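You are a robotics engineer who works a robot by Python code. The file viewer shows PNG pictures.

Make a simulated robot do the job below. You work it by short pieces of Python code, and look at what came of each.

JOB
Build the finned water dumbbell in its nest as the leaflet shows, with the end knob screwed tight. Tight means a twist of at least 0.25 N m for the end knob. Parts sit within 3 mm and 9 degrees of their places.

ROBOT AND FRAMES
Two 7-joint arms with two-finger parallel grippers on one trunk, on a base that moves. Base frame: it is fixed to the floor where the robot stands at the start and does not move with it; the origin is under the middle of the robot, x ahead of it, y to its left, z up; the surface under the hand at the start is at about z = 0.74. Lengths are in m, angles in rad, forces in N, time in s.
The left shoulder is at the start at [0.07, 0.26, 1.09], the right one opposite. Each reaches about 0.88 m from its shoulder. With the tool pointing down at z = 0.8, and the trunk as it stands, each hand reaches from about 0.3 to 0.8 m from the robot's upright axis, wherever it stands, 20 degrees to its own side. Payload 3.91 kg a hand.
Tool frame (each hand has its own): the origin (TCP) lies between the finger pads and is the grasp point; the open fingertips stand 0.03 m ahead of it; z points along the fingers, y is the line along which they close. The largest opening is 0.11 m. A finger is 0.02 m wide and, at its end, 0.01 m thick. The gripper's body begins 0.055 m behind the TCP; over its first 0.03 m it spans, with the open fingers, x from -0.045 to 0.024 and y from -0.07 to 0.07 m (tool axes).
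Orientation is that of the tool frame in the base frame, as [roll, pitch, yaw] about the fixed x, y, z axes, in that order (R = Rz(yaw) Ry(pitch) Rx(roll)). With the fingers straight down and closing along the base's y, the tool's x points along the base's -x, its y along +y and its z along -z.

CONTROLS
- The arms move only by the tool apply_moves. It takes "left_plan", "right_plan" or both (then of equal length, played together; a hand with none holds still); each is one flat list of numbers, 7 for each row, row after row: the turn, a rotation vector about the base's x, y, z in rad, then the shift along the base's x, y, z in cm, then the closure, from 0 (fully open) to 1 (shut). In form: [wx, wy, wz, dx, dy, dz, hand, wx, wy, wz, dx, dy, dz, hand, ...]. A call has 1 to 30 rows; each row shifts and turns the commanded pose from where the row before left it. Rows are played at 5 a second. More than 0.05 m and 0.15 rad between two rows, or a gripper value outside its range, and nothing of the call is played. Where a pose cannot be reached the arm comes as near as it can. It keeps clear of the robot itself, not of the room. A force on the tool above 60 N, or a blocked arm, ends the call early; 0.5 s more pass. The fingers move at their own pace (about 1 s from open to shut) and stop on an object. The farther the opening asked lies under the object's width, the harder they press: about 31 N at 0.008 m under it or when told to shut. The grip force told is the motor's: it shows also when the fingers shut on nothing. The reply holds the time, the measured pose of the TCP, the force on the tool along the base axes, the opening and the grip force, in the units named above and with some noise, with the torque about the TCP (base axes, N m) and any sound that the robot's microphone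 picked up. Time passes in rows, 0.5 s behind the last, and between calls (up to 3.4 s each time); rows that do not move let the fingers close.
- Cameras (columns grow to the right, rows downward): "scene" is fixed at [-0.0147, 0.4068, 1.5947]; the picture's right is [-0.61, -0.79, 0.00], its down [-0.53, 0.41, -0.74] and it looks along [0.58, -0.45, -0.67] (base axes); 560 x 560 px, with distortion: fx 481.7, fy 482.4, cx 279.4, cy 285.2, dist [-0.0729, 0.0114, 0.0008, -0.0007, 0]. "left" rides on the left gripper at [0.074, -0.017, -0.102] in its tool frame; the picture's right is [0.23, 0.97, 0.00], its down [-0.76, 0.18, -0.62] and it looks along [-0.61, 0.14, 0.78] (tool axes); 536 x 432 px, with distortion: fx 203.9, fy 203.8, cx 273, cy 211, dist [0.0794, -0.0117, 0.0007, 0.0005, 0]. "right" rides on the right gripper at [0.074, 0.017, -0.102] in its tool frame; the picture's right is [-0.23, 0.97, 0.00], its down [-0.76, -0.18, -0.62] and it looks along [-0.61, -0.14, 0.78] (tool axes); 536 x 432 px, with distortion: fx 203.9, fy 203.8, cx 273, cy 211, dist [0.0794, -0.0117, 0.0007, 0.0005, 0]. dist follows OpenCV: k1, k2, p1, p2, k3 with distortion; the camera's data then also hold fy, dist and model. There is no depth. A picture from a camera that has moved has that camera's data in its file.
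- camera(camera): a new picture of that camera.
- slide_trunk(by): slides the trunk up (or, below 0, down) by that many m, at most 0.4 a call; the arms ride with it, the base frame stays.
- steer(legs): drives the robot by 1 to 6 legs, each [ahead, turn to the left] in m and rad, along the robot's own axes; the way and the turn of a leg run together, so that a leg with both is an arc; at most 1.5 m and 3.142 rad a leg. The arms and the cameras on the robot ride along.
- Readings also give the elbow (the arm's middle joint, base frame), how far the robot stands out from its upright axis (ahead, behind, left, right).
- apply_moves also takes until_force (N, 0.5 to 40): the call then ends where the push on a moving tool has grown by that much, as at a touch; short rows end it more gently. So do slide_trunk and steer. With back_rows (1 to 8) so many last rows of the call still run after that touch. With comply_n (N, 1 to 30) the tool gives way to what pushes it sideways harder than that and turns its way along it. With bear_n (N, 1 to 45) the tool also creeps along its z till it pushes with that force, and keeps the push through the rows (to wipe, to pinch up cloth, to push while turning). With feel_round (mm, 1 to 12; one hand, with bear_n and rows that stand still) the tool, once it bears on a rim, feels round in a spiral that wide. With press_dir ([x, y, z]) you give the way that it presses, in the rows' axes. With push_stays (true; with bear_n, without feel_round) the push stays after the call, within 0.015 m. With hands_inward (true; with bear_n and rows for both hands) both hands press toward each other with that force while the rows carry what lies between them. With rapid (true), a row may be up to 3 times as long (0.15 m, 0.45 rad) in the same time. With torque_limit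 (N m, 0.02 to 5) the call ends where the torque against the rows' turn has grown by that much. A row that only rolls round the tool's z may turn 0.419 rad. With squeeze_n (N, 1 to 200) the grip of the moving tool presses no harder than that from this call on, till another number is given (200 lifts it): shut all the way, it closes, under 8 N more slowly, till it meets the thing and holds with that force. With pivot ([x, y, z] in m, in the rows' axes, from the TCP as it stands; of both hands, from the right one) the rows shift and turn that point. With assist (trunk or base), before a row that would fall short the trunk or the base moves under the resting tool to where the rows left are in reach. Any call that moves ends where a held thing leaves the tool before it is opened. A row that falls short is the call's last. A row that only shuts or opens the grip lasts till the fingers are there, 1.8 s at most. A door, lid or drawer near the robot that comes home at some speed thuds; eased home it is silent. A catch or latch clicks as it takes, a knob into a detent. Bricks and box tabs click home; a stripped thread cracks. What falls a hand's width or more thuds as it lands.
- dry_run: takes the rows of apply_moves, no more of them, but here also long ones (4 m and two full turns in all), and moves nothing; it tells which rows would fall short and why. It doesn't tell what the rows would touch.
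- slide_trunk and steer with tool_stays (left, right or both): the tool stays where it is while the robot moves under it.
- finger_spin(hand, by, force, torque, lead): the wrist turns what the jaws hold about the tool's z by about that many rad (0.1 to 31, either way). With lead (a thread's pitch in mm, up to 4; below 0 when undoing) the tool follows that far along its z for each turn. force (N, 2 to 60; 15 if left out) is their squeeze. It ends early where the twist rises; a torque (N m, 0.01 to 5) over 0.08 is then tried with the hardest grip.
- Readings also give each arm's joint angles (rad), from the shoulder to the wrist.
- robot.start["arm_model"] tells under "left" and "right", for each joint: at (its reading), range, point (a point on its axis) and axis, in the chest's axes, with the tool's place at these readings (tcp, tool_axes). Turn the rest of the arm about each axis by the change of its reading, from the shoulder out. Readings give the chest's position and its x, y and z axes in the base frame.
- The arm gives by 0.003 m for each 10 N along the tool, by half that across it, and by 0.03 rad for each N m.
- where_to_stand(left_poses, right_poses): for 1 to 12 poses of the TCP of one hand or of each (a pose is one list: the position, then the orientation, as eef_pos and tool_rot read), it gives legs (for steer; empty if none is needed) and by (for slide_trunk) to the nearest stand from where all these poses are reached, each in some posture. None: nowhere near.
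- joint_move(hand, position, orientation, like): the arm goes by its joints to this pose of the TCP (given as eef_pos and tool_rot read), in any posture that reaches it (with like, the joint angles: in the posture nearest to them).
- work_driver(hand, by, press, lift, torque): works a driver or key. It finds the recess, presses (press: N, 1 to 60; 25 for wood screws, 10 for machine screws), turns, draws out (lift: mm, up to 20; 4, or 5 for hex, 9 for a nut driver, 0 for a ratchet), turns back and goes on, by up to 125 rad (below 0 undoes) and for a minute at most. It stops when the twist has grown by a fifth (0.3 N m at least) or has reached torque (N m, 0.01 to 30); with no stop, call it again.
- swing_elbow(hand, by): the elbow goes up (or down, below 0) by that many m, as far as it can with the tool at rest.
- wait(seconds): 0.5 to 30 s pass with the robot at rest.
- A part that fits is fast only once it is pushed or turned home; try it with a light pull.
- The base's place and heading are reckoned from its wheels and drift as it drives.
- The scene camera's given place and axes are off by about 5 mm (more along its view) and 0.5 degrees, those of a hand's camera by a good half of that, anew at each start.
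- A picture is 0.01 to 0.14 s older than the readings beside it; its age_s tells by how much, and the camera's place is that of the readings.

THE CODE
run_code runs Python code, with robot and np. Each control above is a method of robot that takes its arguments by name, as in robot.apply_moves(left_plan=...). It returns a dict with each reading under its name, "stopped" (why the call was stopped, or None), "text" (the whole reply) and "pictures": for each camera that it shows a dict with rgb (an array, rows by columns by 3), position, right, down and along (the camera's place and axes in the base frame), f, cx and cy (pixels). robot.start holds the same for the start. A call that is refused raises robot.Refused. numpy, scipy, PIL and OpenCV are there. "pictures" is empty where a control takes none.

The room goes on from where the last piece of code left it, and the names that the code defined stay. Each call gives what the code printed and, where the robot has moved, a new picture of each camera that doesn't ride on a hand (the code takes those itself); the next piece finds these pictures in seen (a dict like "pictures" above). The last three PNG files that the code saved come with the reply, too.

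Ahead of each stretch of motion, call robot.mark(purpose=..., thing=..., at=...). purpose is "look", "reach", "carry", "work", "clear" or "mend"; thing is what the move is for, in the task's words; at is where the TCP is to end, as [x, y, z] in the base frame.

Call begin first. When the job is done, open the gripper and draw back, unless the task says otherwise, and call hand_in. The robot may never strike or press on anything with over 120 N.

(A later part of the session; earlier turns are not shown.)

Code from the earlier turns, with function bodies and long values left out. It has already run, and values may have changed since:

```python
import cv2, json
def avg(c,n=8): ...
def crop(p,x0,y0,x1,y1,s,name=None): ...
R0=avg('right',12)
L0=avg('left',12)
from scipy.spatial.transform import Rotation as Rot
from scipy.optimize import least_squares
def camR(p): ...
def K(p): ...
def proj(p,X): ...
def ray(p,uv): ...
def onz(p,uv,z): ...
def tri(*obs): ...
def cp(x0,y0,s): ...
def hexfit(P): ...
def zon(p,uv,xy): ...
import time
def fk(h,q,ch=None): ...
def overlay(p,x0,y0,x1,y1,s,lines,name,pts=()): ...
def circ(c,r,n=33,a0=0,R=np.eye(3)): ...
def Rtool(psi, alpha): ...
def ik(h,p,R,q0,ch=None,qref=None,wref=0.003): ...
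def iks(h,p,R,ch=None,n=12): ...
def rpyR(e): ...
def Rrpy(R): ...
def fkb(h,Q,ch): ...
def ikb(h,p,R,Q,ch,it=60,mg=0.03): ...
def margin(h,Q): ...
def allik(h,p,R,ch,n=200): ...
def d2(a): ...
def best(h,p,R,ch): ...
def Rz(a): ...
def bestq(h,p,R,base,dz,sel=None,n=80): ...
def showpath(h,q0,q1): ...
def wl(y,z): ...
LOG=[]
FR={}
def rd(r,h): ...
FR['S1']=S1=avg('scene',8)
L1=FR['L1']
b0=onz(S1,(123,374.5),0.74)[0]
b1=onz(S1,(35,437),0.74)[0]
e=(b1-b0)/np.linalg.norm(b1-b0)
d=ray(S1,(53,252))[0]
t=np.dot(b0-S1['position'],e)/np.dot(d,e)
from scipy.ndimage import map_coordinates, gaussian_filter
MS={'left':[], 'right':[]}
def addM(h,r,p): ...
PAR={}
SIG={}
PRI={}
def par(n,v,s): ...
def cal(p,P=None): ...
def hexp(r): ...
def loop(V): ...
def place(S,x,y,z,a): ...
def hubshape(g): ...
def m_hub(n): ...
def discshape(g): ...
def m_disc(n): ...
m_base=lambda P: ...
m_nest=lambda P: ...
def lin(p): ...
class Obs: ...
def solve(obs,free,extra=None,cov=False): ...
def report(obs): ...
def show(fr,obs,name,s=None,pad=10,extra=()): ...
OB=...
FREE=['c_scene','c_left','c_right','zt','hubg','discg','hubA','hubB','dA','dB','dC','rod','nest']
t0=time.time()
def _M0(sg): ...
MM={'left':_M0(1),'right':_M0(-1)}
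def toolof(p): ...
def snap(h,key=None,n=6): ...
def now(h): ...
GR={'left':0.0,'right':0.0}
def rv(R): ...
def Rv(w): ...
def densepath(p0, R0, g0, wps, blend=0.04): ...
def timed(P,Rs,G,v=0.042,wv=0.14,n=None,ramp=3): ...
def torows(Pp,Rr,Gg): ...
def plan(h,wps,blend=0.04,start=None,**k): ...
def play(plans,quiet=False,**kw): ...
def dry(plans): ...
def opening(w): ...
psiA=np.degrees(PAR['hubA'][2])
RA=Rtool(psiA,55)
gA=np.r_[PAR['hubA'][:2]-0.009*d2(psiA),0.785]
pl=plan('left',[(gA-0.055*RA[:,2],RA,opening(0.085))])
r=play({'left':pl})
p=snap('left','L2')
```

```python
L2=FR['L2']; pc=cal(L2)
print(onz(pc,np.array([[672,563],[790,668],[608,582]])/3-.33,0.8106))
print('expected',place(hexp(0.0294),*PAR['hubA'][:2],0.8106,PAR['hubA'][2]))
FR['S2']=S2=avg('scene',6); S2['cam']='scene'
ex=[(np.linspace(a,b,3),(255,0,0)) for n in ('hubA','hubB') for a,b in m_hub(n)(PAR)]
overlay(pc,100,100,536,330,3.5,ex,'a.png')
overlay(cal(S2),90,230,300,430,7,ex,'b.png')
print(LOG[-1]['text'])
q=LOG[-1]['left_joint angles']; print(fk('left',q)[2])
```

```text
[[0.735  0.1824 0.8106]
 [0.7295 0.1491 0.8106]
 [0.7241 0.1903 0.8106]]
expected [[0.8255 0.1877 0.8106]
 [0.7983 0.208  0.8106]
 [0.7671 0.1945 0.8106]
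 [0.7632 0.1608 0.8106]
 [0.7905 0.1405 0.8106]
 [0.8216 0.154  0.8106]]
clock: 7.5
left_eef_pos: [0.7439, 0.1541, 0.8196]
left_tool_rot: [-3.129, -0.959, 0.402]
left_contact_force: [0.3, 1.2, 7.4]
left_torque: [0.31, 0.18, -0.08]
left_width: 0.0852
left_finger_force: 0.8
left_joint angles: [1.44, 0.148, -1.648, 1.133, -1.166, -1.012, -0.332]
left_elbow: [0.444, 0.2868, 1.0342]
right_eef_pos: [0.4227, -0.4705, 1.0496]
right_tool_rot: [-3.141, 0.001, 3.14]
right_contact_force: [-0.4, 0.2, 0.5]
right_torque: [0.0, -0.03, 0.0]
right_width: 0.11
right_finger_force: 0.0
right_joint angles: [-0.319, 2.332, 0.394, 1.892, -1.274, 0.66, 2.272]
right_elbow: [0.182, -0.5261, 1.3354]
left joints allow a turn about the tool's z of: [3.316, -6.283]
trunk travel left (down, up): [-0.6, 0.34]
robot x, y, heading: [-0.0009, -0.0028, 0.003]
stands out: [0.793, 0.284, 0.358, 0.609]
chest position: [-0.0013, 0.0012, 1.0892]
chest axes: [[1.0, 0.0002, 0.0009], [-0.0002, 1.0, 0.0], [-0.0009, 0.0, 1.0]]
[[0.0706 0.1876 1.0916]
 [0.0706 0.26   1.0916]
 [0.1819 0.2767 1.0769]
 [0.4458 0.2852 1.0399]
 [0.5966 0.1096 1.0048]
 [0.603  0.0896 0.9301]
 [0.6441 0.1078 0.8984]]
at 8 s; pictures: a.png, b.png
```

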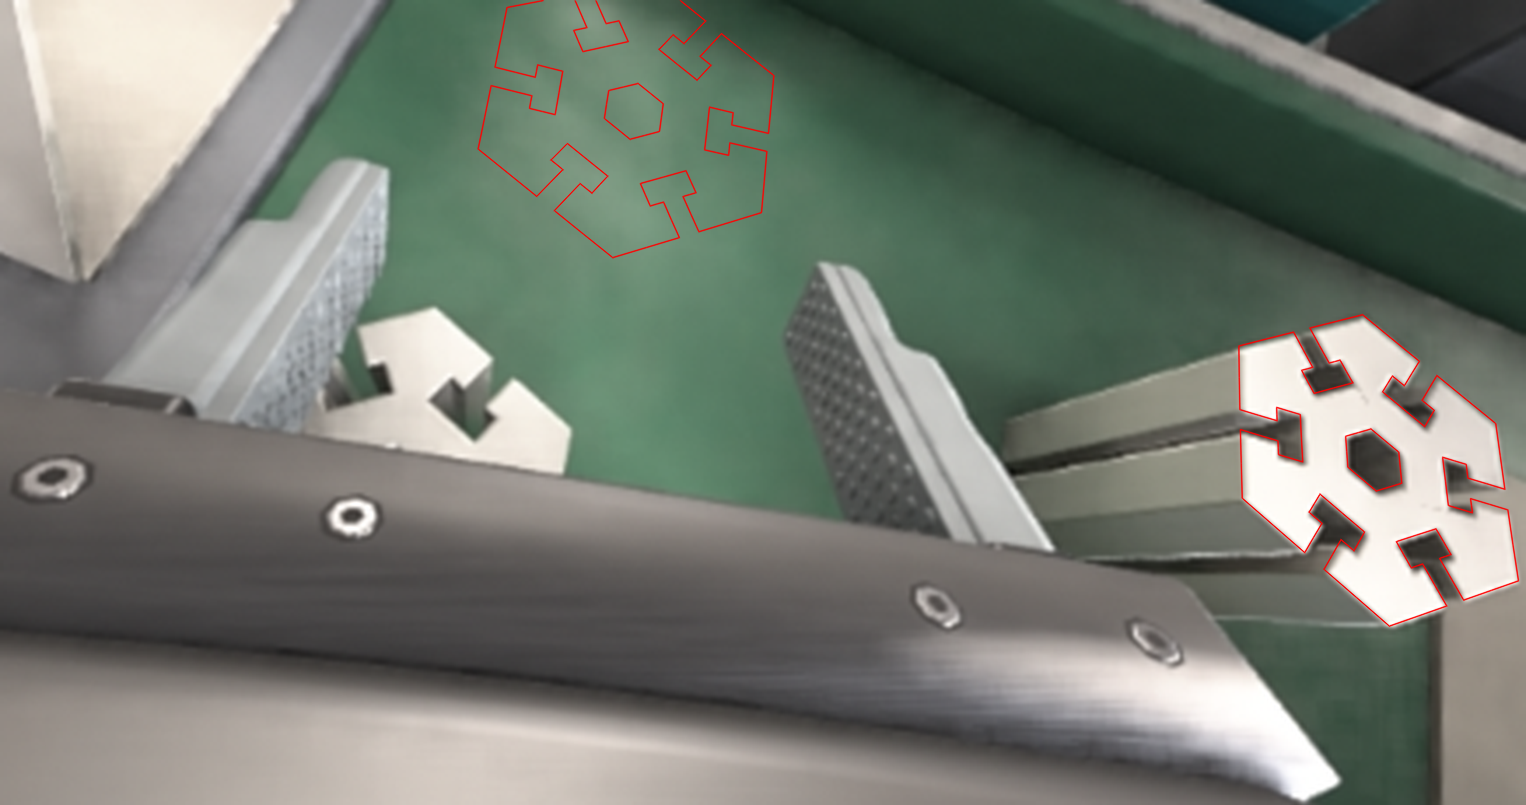

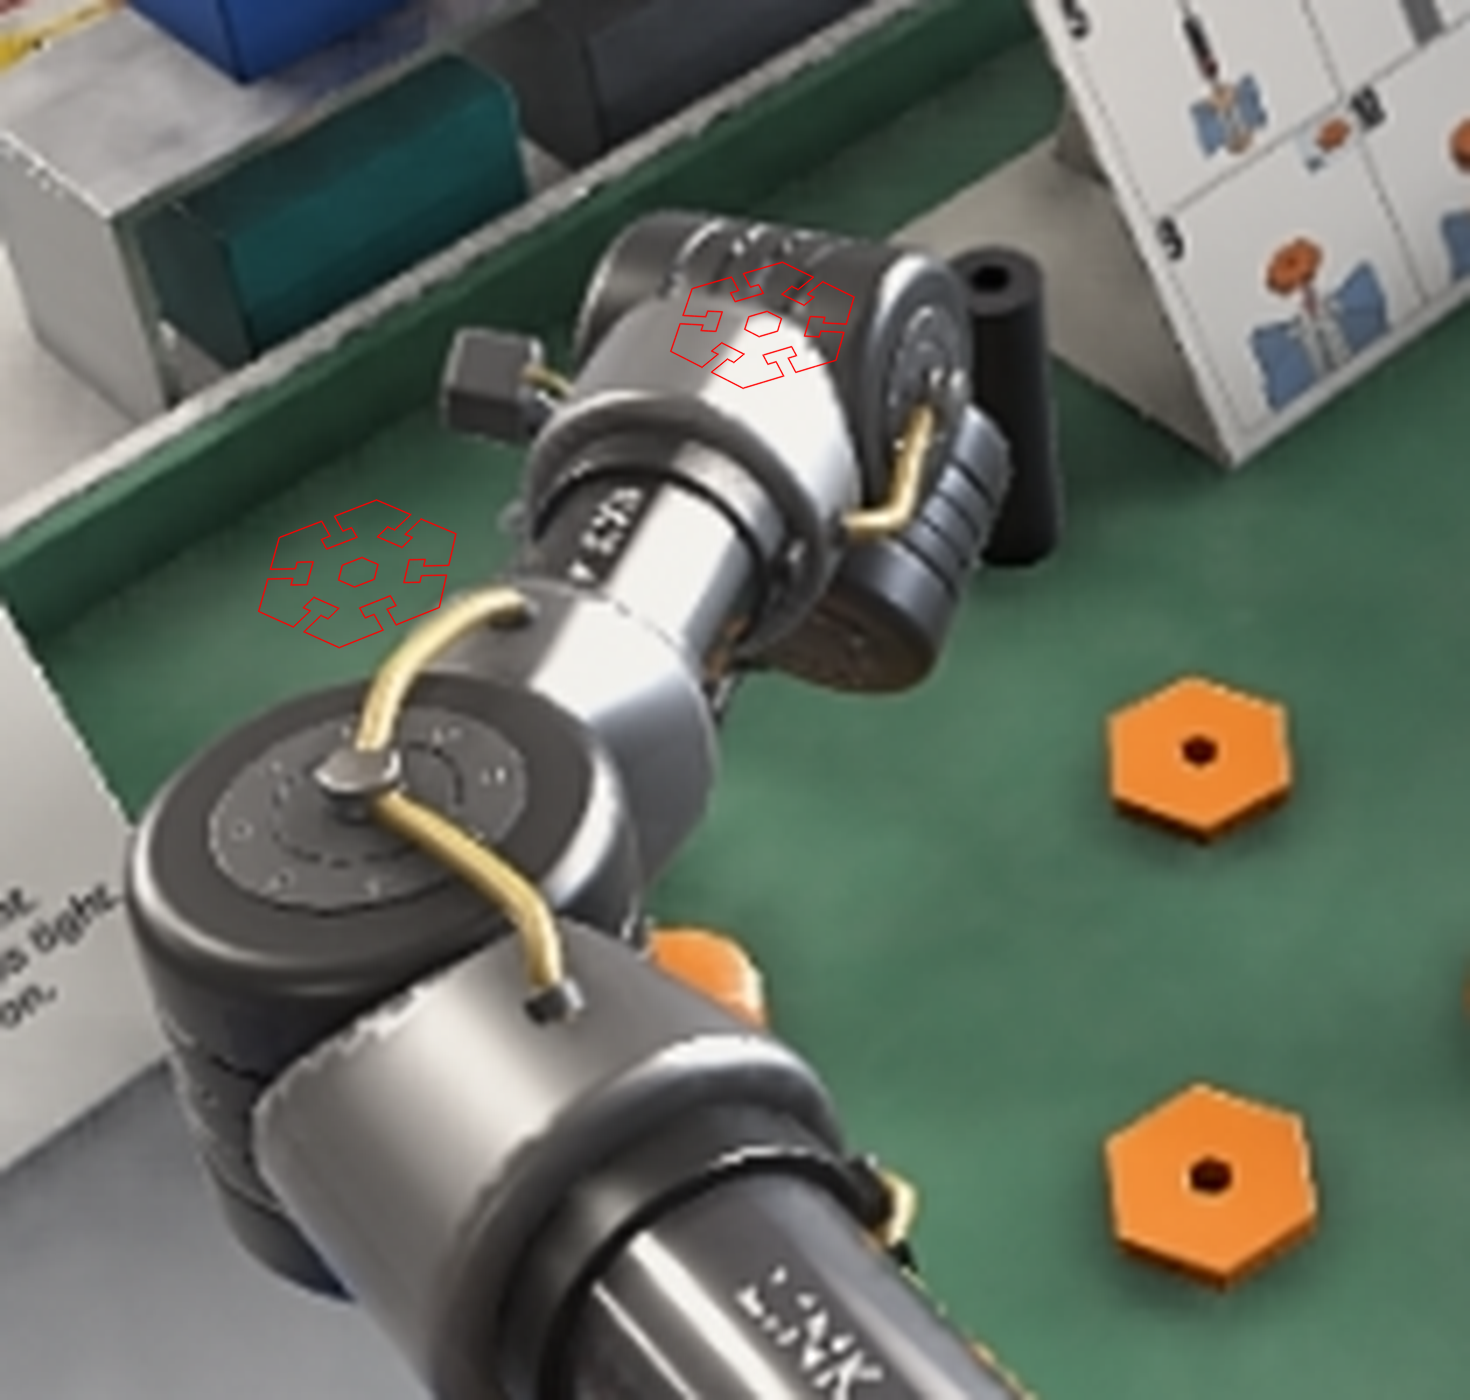

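```python
print(pl)
pa,Ra=toolof(L1); print(pa,Ra)
crop(L2,170,170,290,250,12,'a.png')
p=snap('left'); print(np.abs(p['rgbf']-L2['rgbf']).mean())
print([ (k,v) for k,v in LOG[-1].items() if k not in ('text','pictures') and not k.startswith(('left_','right_'))])
```

```text
[[ 0.      0.0001  0.0336  0.1073 -0.2841 -0.3206  0.0075]
 [ 0.      0.0002  0.0918  0.2932 -0.7762 -0.876   0.0279]
 [ 0.      0.0003  0.1253  0.4005 -1.0603 -1.1966  0.0558]
 [ 0.      0.0003  0.1298  0.4146 -1.0977 -1.2388  0.0847]
 [ 0.      0.0003  0.1298  0.4146 -1.0977 -1.2388  0.1136]
 [ 0.      0.0003  0.1298  0.4146 -1.0977 -1.2388  0.1425]
 [ 0.      0.0003  0.1298  0.4146 -1.0977 -1.2388  0.1714]
 [ 0.      0.0003  0.1253  0.4005 -1.0603 -1.1966  0.1994]
 [ 0.      0.0002  0.0918  0.2932 -0.7762 -0.876   0.2198]
 [ 0.      0.0001  0.0336  0.1073 -0.2841 -0.3206  0.2273]]
[0.7122 0.2391 0.914 ] [[ 0.468  -0.5747  0.6713]
 [-0.3287 -0.8183 -0.4715]
 [ 0.8203 -0.     -0.5719]]
4.524707912981389
[('stopped', None), ('clock', 7.5), ("left joints allow a turn about the tool's z of", [3.316, -6.283]), ('trunk travel left (down, up)', [-0.6, 0.34]), ('robot x, y, heading', [-0.0009, -0.0028, 0.003]), ('stands out', [0.793, 0.284, 0.358, 0.609]), ('chest position', [-0.0013, 0.0012, 1.0892]), ('chest axes', [[1.0, 0.0002, 0.0009], [-0.0002, 1.0, 0.0], [-0.0009, 0.0, 1.0]])]
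at 8 s; pictures: a.png
```

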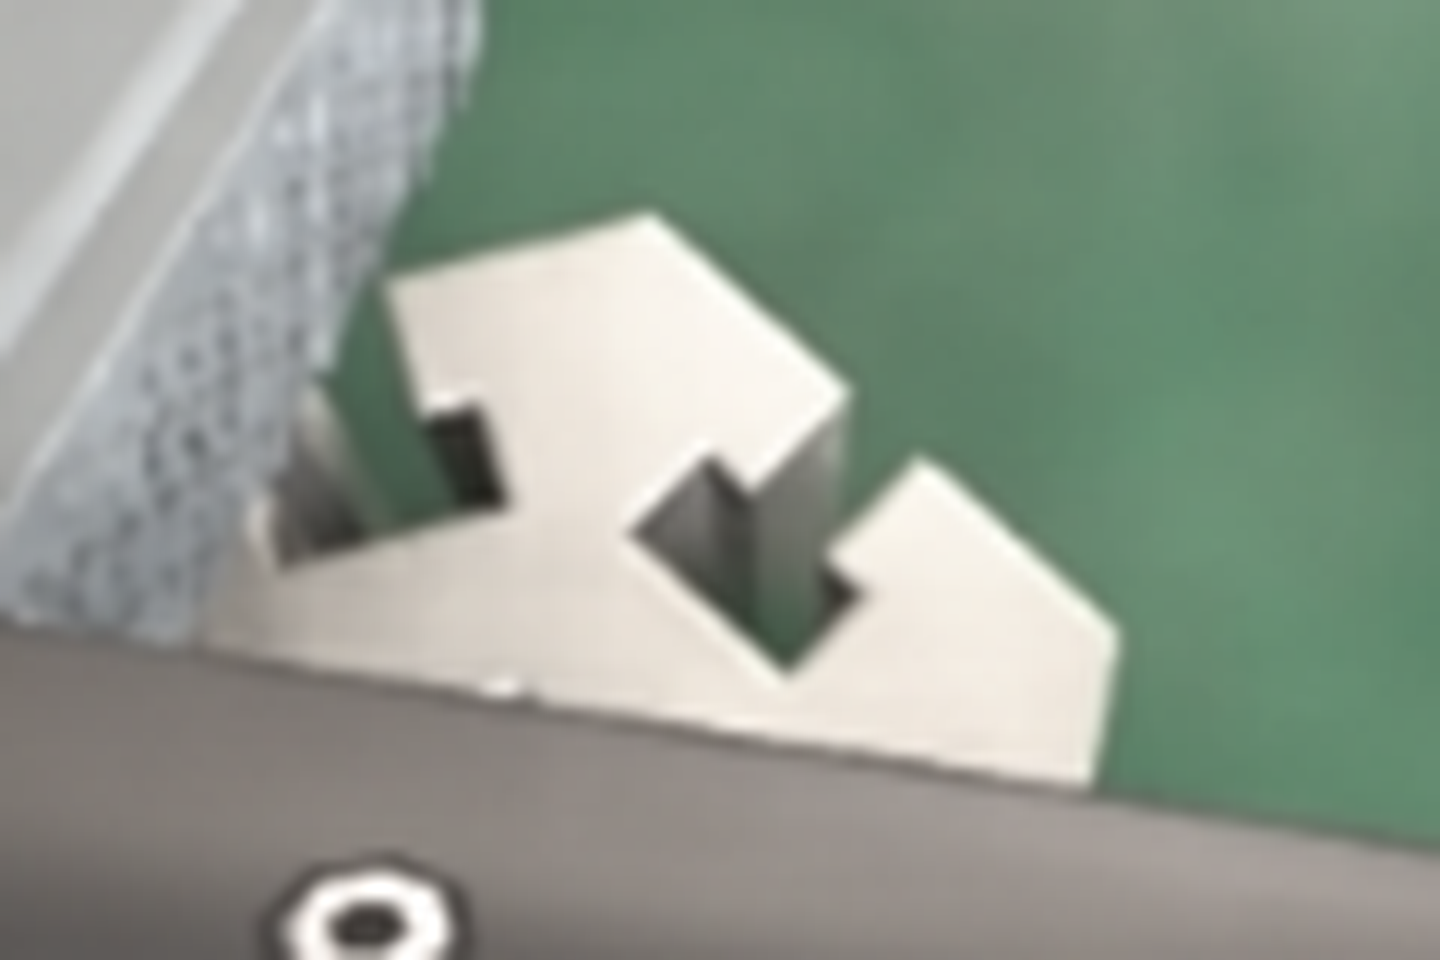

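```python
par('hubA2',[0.7034,0.1705,np.radians(20.6)],np.array([.02,.02,.2]))
def bodymask(h):
    # gripper body hides everything below this line in the hand picture
    if h=='left': return lambda U:U[:,1]>209+(U[:,0]-97)*(266-211)/(437-97)-1.5
    return lambda U:U[:,1]>281+(U[:,0]-105)*(233-281)/(445-105)-3
o=Obs('L2',m_hub('hubA2'),excl=lambda U:bodymask('left')(U)|(U[:,0]<201)); print(o.coarse(4),len(o.I))
for i in range(2): solve([o],['hubA2']); o.assoc(1.5)
print(PAR['hubA2'],np.degrees(PAR['hubA2'][2])); report([o])
oL2=Obs('L2',m_hub('hubB')); oL2.coarse(3)
psiA=np.degrees(PAR['hubA2'][2]); RA=Rtool(psiA,55)
gA=np.r_[PAR['hubA2'][:2]-0.009*d2(psiA),0.788]
p0,R0_=now('left'); pre=gA-0.10*RA[:,2]+[0,0,0.008]
pl=plan('left',[(p0+[0,0,0.045],R0_,None),(pre+[0,0,0.008],RA,None),(pre,RA,None)],blend=0.02,v=0.025)
print(len(pl),pre,dry({'left':pl}))
robot.mark(purpose='mend',thing='first hub',at=list(pre))
r=play({'left':pl})
p=snap('left','L3'); print(toolof(p)[0],pre,rv(toolof(p)[1]@RA.T)); addM('left',r,p); print(MS['left'][-1][0])
overlay(cal(p),0,0,536,432,3,[(np.linspace(a,b,3),(255,0,0)) for n in ('hubA2','hubB') for a,b in m_hub(n)(PAR)],'a.png')
```

```text
[0. 0.] 156
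[0.7037 0.1704 0.3554] 20.362369039302816
L2 n166 0.14
10 [0.6184 0.1388 0.8534] every row is in reach
left: pos [0.6196 0.1363 0.8512] rot [ 3.125 -0.961  0.364] F [0.0, 0.1, -0.3] T [0.01, -0.04, -0.01] w 0.0851 g 0.1 q [1.834, -0.024, -2.248, 1.782, -1.421, -0.679, 0.717]
["left joints allow a turn about the tool's z of: [3.84, -2.269]"]
[0.6175 0.1388 0.8517] [0.6184 0.1388 0.8534] [-0.0069 -0.005  -0.0033]
[ 0.0737 -0.0198 -0.1033]
at 10 s; pictures: scene, a.png
```

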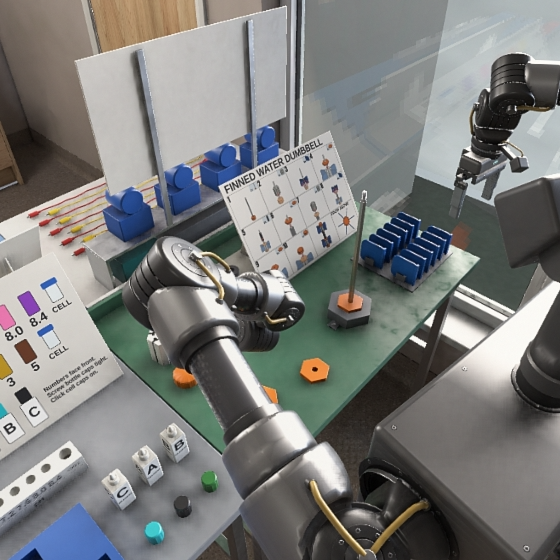

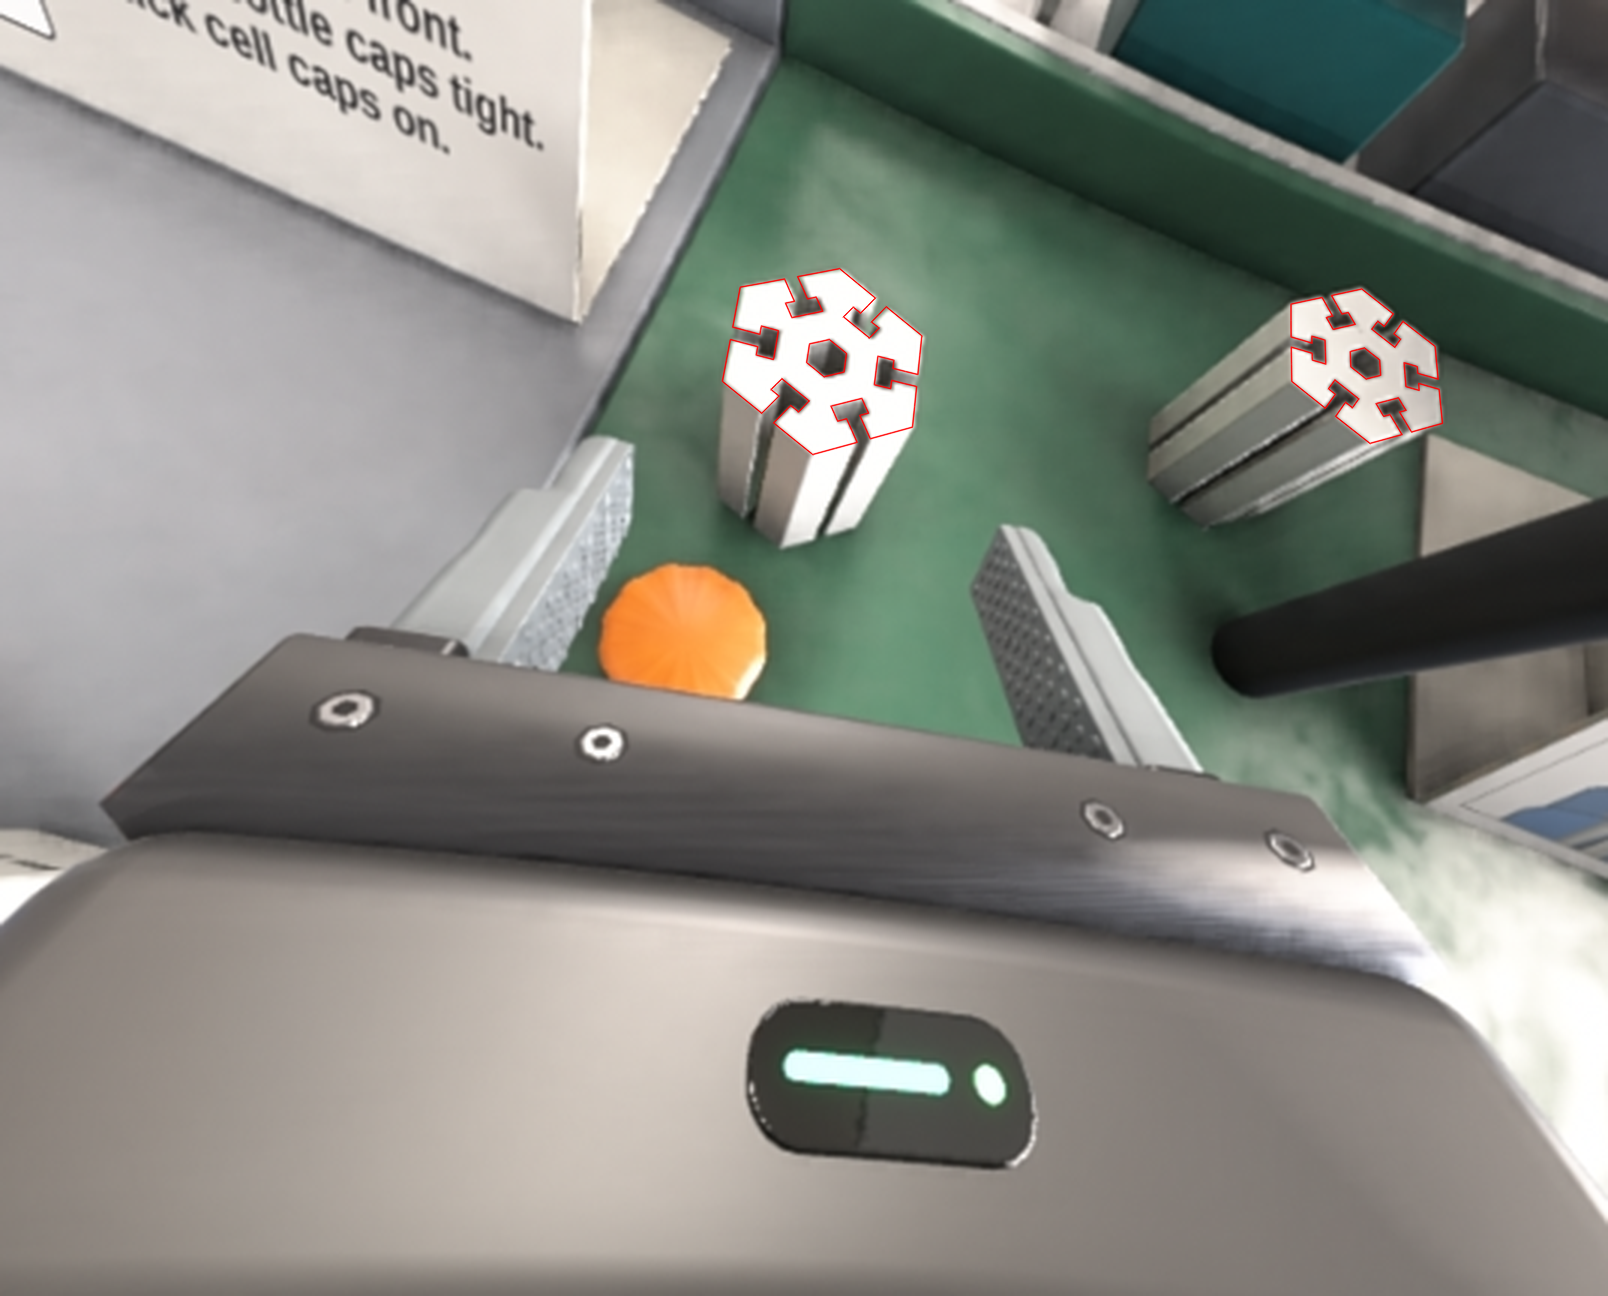

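```python
def snap(h,key=None,n=6,verbose=False):
    L=[]
    for i in range(60):
        p=robot.camera(camera=h)['pictures'][h]
        if L and (np.abs(p['position']-L[0]['position']).max()>1.5e-4 or np.abs(p['along']-L[0]['along']).max()>3.5e-4): L=[]
        L.append(p)
        if len(L)>n+1: break
    if verbose: print('pictures',i+1)
    L=L[2:]; q=dict(L[-1]); q['rgbf']=np.mean([l['rgb'] for l in L],0); q['rgb']=q['rgbf'].round().astype(np.uint8); q['cam']=h; q['r']=LOG[-1]
    for k in ('position','right','down','along'): q[k]=np.mean([l[k] for l in L],0)
    if key: FR[key]=q
    return q
old=FR['L3']['position']; p=snap('left','L3',verbose=True); print(old,p['position'])
o3=[Obs('L3',m_hub('hubA2')),Obs('L3',m_hub('hubB'))]
for x in o3: print(x.coarse(3))
OB+=o3+[oL2]; FREE.append('hubA2')
solve(OB,FREE)
for x in OB: x.assoc(1.0)
solve(OB,FREE,cov=True); report(OB)
psiA=np.degrees(PAR['hubA2'][2]); RA=Rtool(psiA,55)
gA=np.r_[PAR['hubA2'][:2]-0.009*d2(psiA),0.788]
pl=plan('left',[(gA,RA,None)],v=0.02)
print(len(pl),dry({'left':pl}))
robot.mark(purpose='reach',thing='first hub',at=list(gA))
r=play({'left':pl})
p=snap('left','L4',verbose=True); print(toolof(p)[0],gA,rv(toolof(p)[1]@RA.T))
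overlay(cal(p),0,0,536,432,3,[(np.linspace(a,b,3),(255,0,0)) for n in ('hubA2','hubB') for a,b in m_hub(n)(PAR)],'a.png')
```

```text
pictures 8
[0.5725 0.1414 0.9706] [0.5725 0.1414 0.9706]
[1.  0.5]
[0. 0.]
c_scene [-0.0037 -0.      0.0089  0.0012  0.007   0.0087] +- [0.0029 0.0026 0.0025 0.0023 0.0024 0.0014]
c_left [ 0.0013  0.004   0.0035 -0.0044  0.0002  0.0049] +- [0.0005 0.0004 0.0007 0.0011 0.0006 0.0013]
c_right [-0.0013 -0.0008  0.001   0.0004 -0.0034 -0.0005] +- [0.0024 0.0019 0.0026 0.0038 0.0035 0.0023]
zt [0.7392] +- [0.0012]
hubg [0.0291 0.0061 0.0024 0.0054 0.0157 0.0213 0.0697] +- [0.0003 0.0003 0.0003 0.0003 0.0003 0.0003 0.0012]
discg [0.0287 0.0065 0.0096] +- [0.0002 0.0002 0.0012]
hubA [0.7949 0.1739 0.4056] +- [0.0003 0.0002 0.0056]
hubB [0.8174 0.0054 0.2925] +- [0.0003 0.0003 0.0032]
dA [ 0.6049 -0.0254  0.4612] +- [0.0004 0.0007 0.008 ]
dB [ 0.4574 -0.0609  0.1079] +- [0.0006 0.0008 0.0105]
dC [0.4689 0.0729 0.5133] +- [0.0005 0.0006 0.0089]
rod [ 0.5437 -0.2504  0.1572  0.7749] +- [0.0009 0.001  0.0128 0.0011]
nest [ 0.5428 -0.2504  0.1536  0.7675  0.0491] +- [0.0009 0.001  0.0071 0.0011 0.0008]
hubA2 [0.7045 0.1698 0.3386] +- [0.0003 0.0004 0.0049]
S0 n96 0.17 | S0 n74 0.17 | S0 n76 0.12 | S0 n84 0.14 | S0 n92 0.15 | S0 n59 0.23 | S0 n108 0.15 | L0 n170 0.12 | L0 n102 0.10 | R0 n98 0.27 | R0 n123 0.34 | R0 n63 0.14 | L1 n277 0.12 | L1 n201 0.15 | L1 n127 0.12 | L1 n150 0.14 | L3 n362 0.18 | L3 n291 0.17 | L2 n538 0.19
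8 every row is in reach
left: pos [0.6977 0.1653 0.7873] rot [-3.135 -0.953  0.332] F [-0.3, -0.5, 0.2] T [-0.01, -0.03, 0.03] w 0.0851 g 0.1 q [1.628, 0.124, -2.152, 1.422, -1.115, -0.812, 0.126]
["left joints allow a turn about the tool's z of: [3.316, -6.283]"]
pictures 8
[0.6986 0.1647 0.7863] [0.696  0.1668 0.788 ] [ 0.0023  0.0063 -0.0003]
at 12 s; pictures: scene, a.png
```

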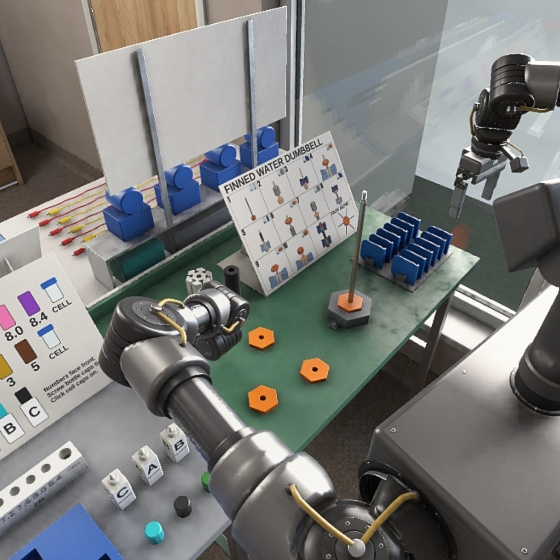

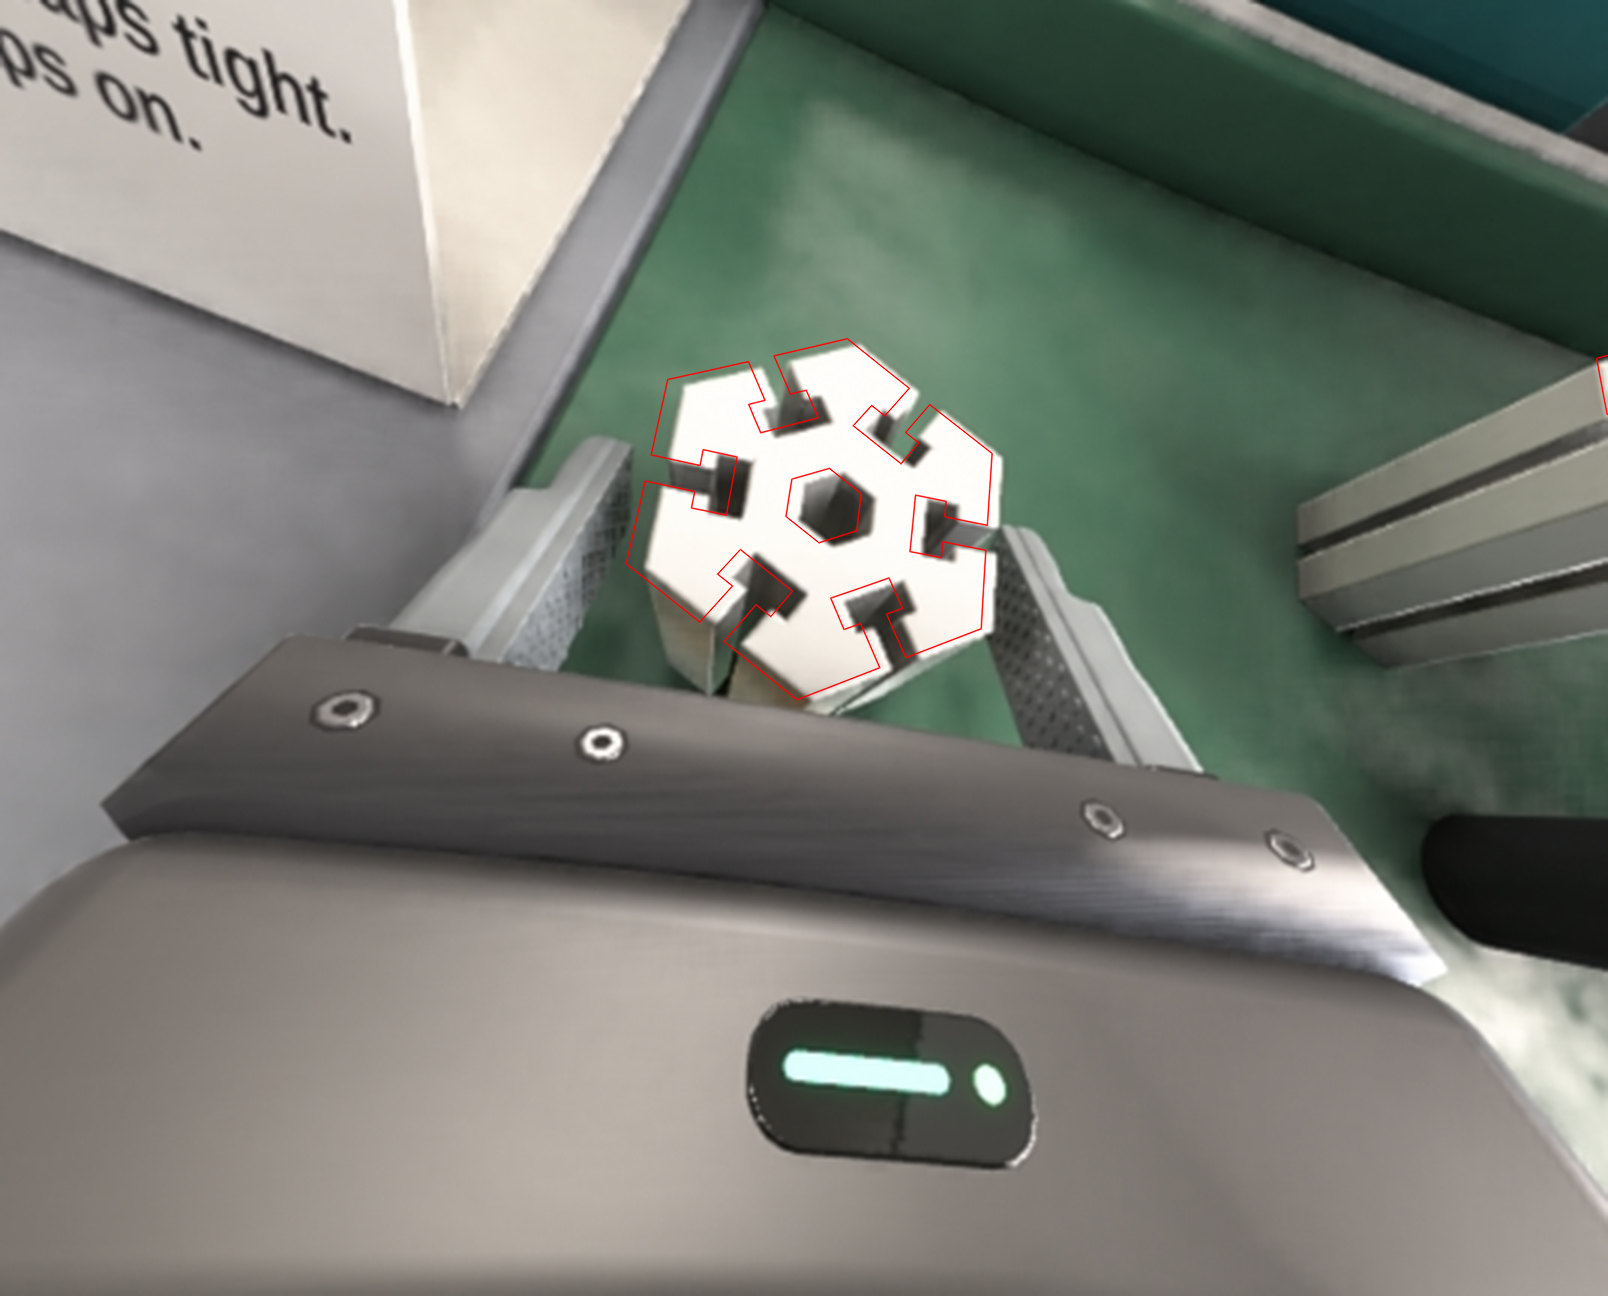

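```python
pr=snap('right'); print(R0['position'],pr['position'],R0['along'],pr['along'])
def shift_between(a,b,box):
    x0,y0,x1,y1=box; A=a['rgbf'][y0:y1,x0:x1].mean(2).astype(np.float32); B=b['rgbf'][y0:y1,x0:x1].mean(2).astype(np.float32)
    W=np.eye(2,3,dtype=np.float32); cv2.findTransformECC(A,B,W,cv2.MOTION_TRANSLATION,(3,100,1e-6),None,1); return W[:,2]
print(shift_between(R0,pr,(200,125,330,245)))
for r in LOG: print(r['right_eef_pos'],r['right_tool_rot'],r['chest position'],r['right_elbow'])
for i in range(3):
    r=robot.wait(seconds=0.5); LOG.append(r); p=snap('left',n=2); pr=snap('right',n=2)
    print(r['clock'],r['left_eef_pos'],toolof(p)[0],r['left_tool_rot'],Rrpy(toolof(p)[1]),shift_between(FR['L4'],p,(210,110,340,215)),'|',r['right_eef_pos'],toolof(pr)[0],shift_between(R0,pr,(200,125,330,245)))
```

```text
[ 0.3507 -0.4523  1.1538] [ 0.3508 -0.4525  1.1535] [ 0.6091 -0.1435 -0.7801] [ 0.6088 -0.1432 -0.7804]
[-0.0292  0.1167]
[0.4237, -0.4702, 1.0501] [-3.141, -0.001, 3.14] [0.0006, -0.0001, 1.0915] [0.1813, -0.5237, 1.3402]
[0.4227, -0.4705, 1.0496] [-3.141, 0.001, 3.14] [-0.0013, 0.0012, 1.0892] [0.182, -0.5261, 1.3354]
[0.4246, -0.4691, 1.0499] [-3.141, -0.001, 3.14] [0.0007, -0.0, 1.0921] [0.1816, -0.528, 1.3402]
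[0.4244, -0.4691, 1.0499] [-3.141, -0.001, 3.138] [-0.0006, -0.0003, 1.087] [0.1821, -0.5263, 1.3352]
12.6 [0.6976, 0.1651, 0.7873] [0.6985 0.1645 0.7863] [-3.135, -0.954, 0.333] [-3.1362 -0.9551  0.3333] [-0.2042 -0.5017] | [0.4245, -0.4692, 1.05] [ 0.4251 -0.4697  1.0519] [ 0.0138 -0.0216]
13.1 [0.6976, 0.165, 0.7874] [0.6985 0.1644 0.7864] [-3.135, -0.954, 0.333] [-3.1362 -0.9551  0.3332] [-0.4224 -0.527 ] | [0.4245, -0.4692, 1.0499] [ 0.4251 -0.4697  1.0518] [0.027  0.0281]
13.6 [0.6976, 0.1649, 0.7874] [0.6985 0.1643 0.7864] [-3.135, -0.954, 0.333] [-3.1362 -0.9551  0.3331] [-0.546  -0.5565] | [0.4245, -0.4692, 1.0499] [ 0.4251 -0.4698  1.0518] [0.041 0.017]
at 14 s; pictures: scene
```

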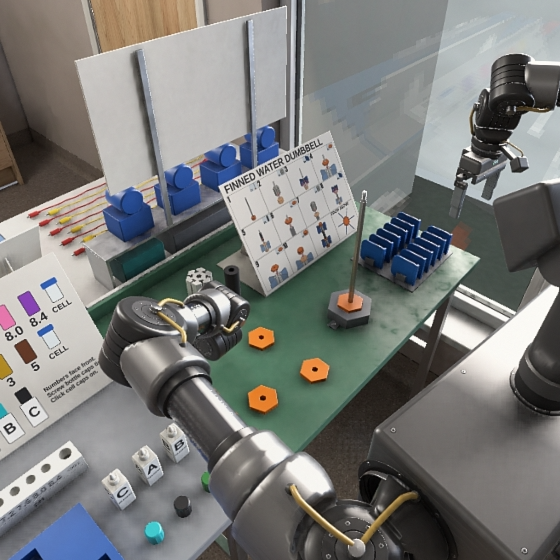

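```python
p=snap('left','L4')
def m_free(n,shape): 
    return lambda P:(np.concatenate([shape(P),np.zeros(shape(P).shape[:2]+(1,))],-1)@(Rv(np.r_[P[n][4:6],0])@Rz(P[n][3])).T+P[n][:3])
hs=lambda P:hubshape(P['hubg'])
for fr,nm,ex in (('L4','hubA2',None),('L3','hubA2',None),('L2','hubA2',lambda U:bodymask('left')(U)|(U[:,0]<201)),('L3','hubB',None),('L2','hubB',None),('L1','hubB',None),('L1','hubA',None)):
    par('tmp',[*PAR[nm][:2],0.809,PAR[nm][2],0,0],np.array([.02,.02,.02,.2,.05,.05]))
    o=Obs(fr,m_free('tmp',hs),excl=ex); o.coarse(6)
    for i in range(3): solve([o],['tmp']); o.assoc(1.5)
    print(fr,nm,PAR['tmp'],np.sqrt(np.mean(o.res(PAR)**2)).round(2),FR[fr]['age_s'])
print('card corner',[onz(cal(FR[f]),np.array(u)/3-.33,0.7392) for f,u in (('L2',(374,540)),('L3',(580,322)),('L4',(458,407)))])
def hubbottom(n): return [(np.linspace(a,b,3),(255,0,0)) for z in (PAR['zt'][0],PAR['zt'][0]+0.07) for a,b in place(hubshape(PAR['hubg']),PAR[n][0],PAR[n][1],z,PAR[n][2])]
overlay(cal(FR['L4']),400,100,536,240,8,hubbottom('hubB'),'a.png')
overlay(cal(FR['L3']),220,70,500,200,5,hubbottom('hubB')+hubbottom('hubA2'),'b.png')
```

```text
L4 hubA2 [ 0.7056  0.1673  0.8079  0.3393  0.0053 -0.0039] 0.19 0.035
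L3 hubA2 [ 0.7043  0.1697  0.8091  0.3398  0.0041 -0.0034] 0.2 0.029
L2 hubA2 [ 0.7047  0.1711  0.8081  0.3509 -0.0053 -0.018 ] 0.1 0.034
L3 hubB [0.8161 0.0062 0.8097 0.2952 0.005  0.0019] 0.18 0.029
L2 hubB [0.8174 0.0054 0.8089 0.2924 0.0023 0.0022] 0.17 0.034
L1 hubB [ 0.8175  0.0056  0.8089  0.2894 -0.      0.0053] 0.16 0.052
L1 hubA [0.7947 0.174  0.8092 0.4057 0.0038 0.0059] 0.12 0.052
card corner [array([[0.7134, 0.2748, 0.7392]]), array([[0.7151, 0.275 , 0.7392]]), array([[0.7144, 0.2712, 0.7392]])]
at 14 s; pictures: a.png, b.png
```

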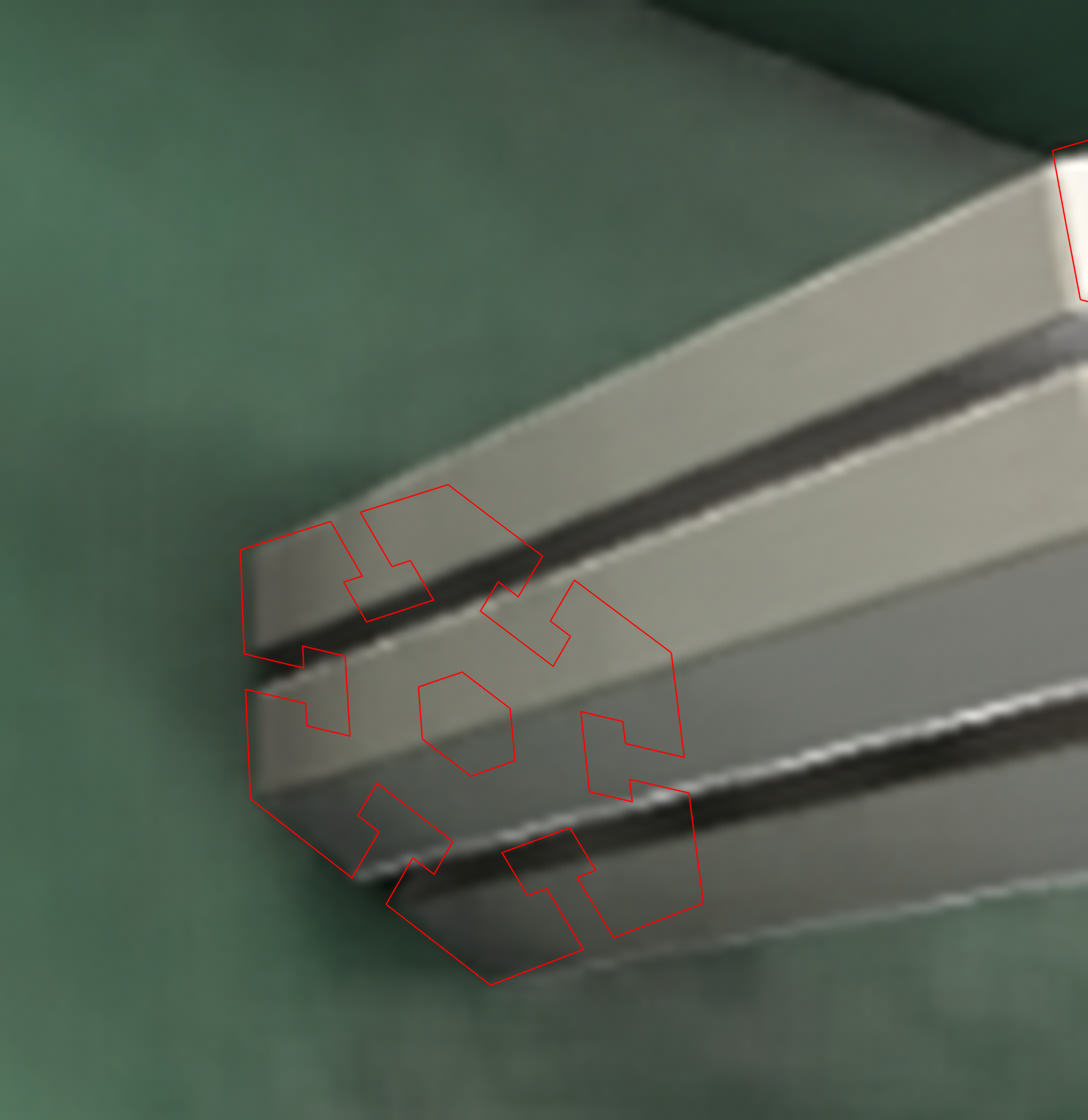

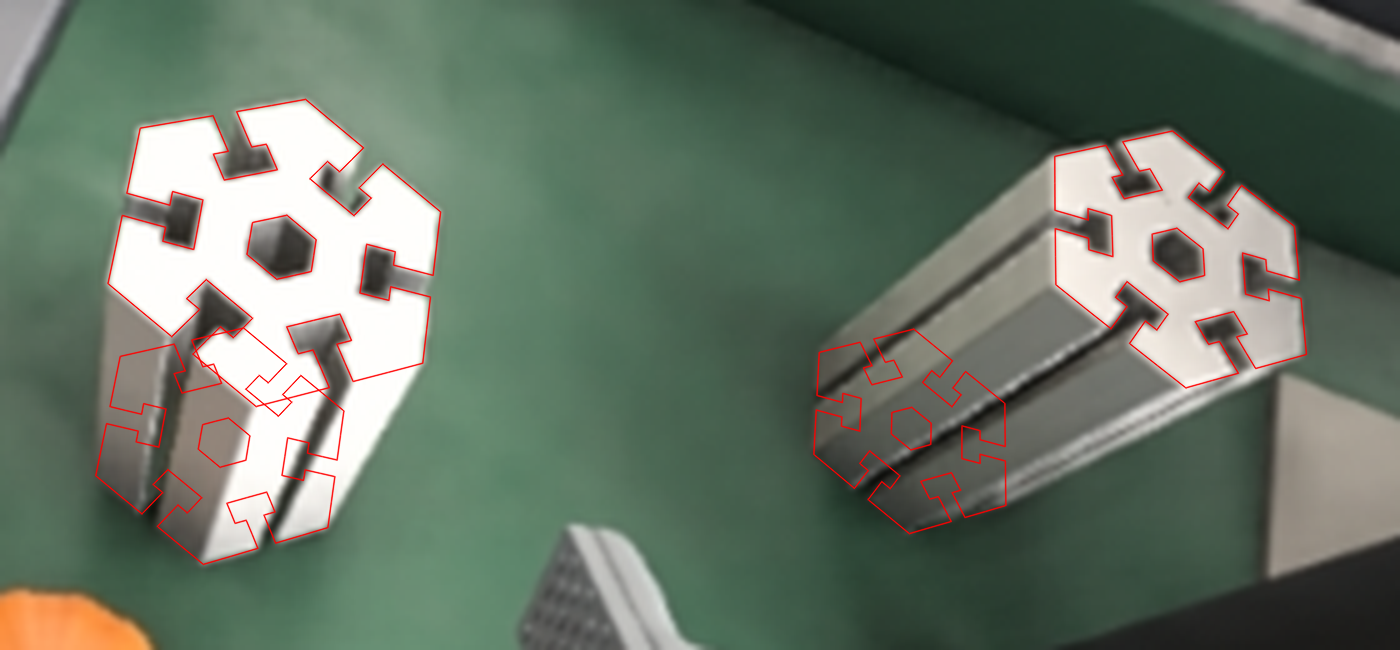

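```python
def grip(h,c,**kw):
    return play({h:np.array([[0,0,0,0,0,0,c]],float)},**kw)
robot.mark(purpose='reach',thing='first hub',at=list(gA))
r=grip('left',1.0)
p=snap('left','L5')
assert 0.053<r['left_width']<0.062
ROD=PAR['rod'][:2].copy(); RODA=8.9; RT=Rtool(RODA-60,55)
over=np.r_[ROD-0.008*d2(RODA-60),1.088+0.048+0.015]
p0,R0_=now('left'); dirv=(p0-over)*[1,1,0]; dirv/=np.linalg.norm(dirv)
look=over+0.115*dirv
pl=plan('left',[(p0+[0,0,0.06],R0_,None),(look+0.12*dirv-[0,0,0.03],Rtool(-30,55),None),(look,RT,None)],blend=0.06)
print(len(pl),look,dry({'left':pl}))
```

```text
left: pos [0.6983 0.1644 0.7853] rot [-3.135 -0.953  0.332] F [0.4, 0.8, -0.1] T [-0.04, 0.01, 0.03] w 0.058 g 31.5 q [1.627, 0.122, -2.154, 1.421, -1.114, -0.812, 0.126]
["left joints allow a turn about the tool's z of: [3.316, -6.283]"]
15 [ 0.5802 -0.137   1.151 ] every row is in reach
at 15 s; pictures: scene
```

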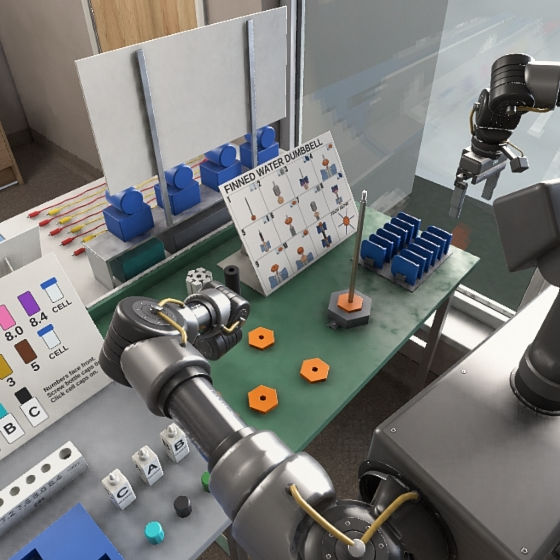

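```python
def still(pl,n=2): return np.vstack([pl]+[np.r_[np.zeros(6),pl[-1,6]]]*n)
robot.mark(purpose='carry',thing='first hub',at=list(over))
r=play({'left':still(pl)})
p=snap('left','L6'); print(toolof(p)[0],look,rv(toolof(p)[1]@RT.T))
crop(p,0,0,536,432,3,'a.png')
```

```text
left: pos [ 0.5804 -0.1374  1.1487] rot [-3.139 -0.959 -0.89 ] F [-0.1, -0.9, -1.2] T [0.01, 0.06, -0.03] w 0.058 g 30.9 q [2.143, 0.084, -1.658, 1.557, -0.784, -0.059, -0.792]
["left joints allow a turn about the tool's z of: [2.618, -4.189]"]
[ 0.5798 -0.1365  1.1497] [ 0.5802 -0.137   1.151 ] [0.0013 0.0003 0.003 ]
at 18 s; pictures: scene, a.png
```

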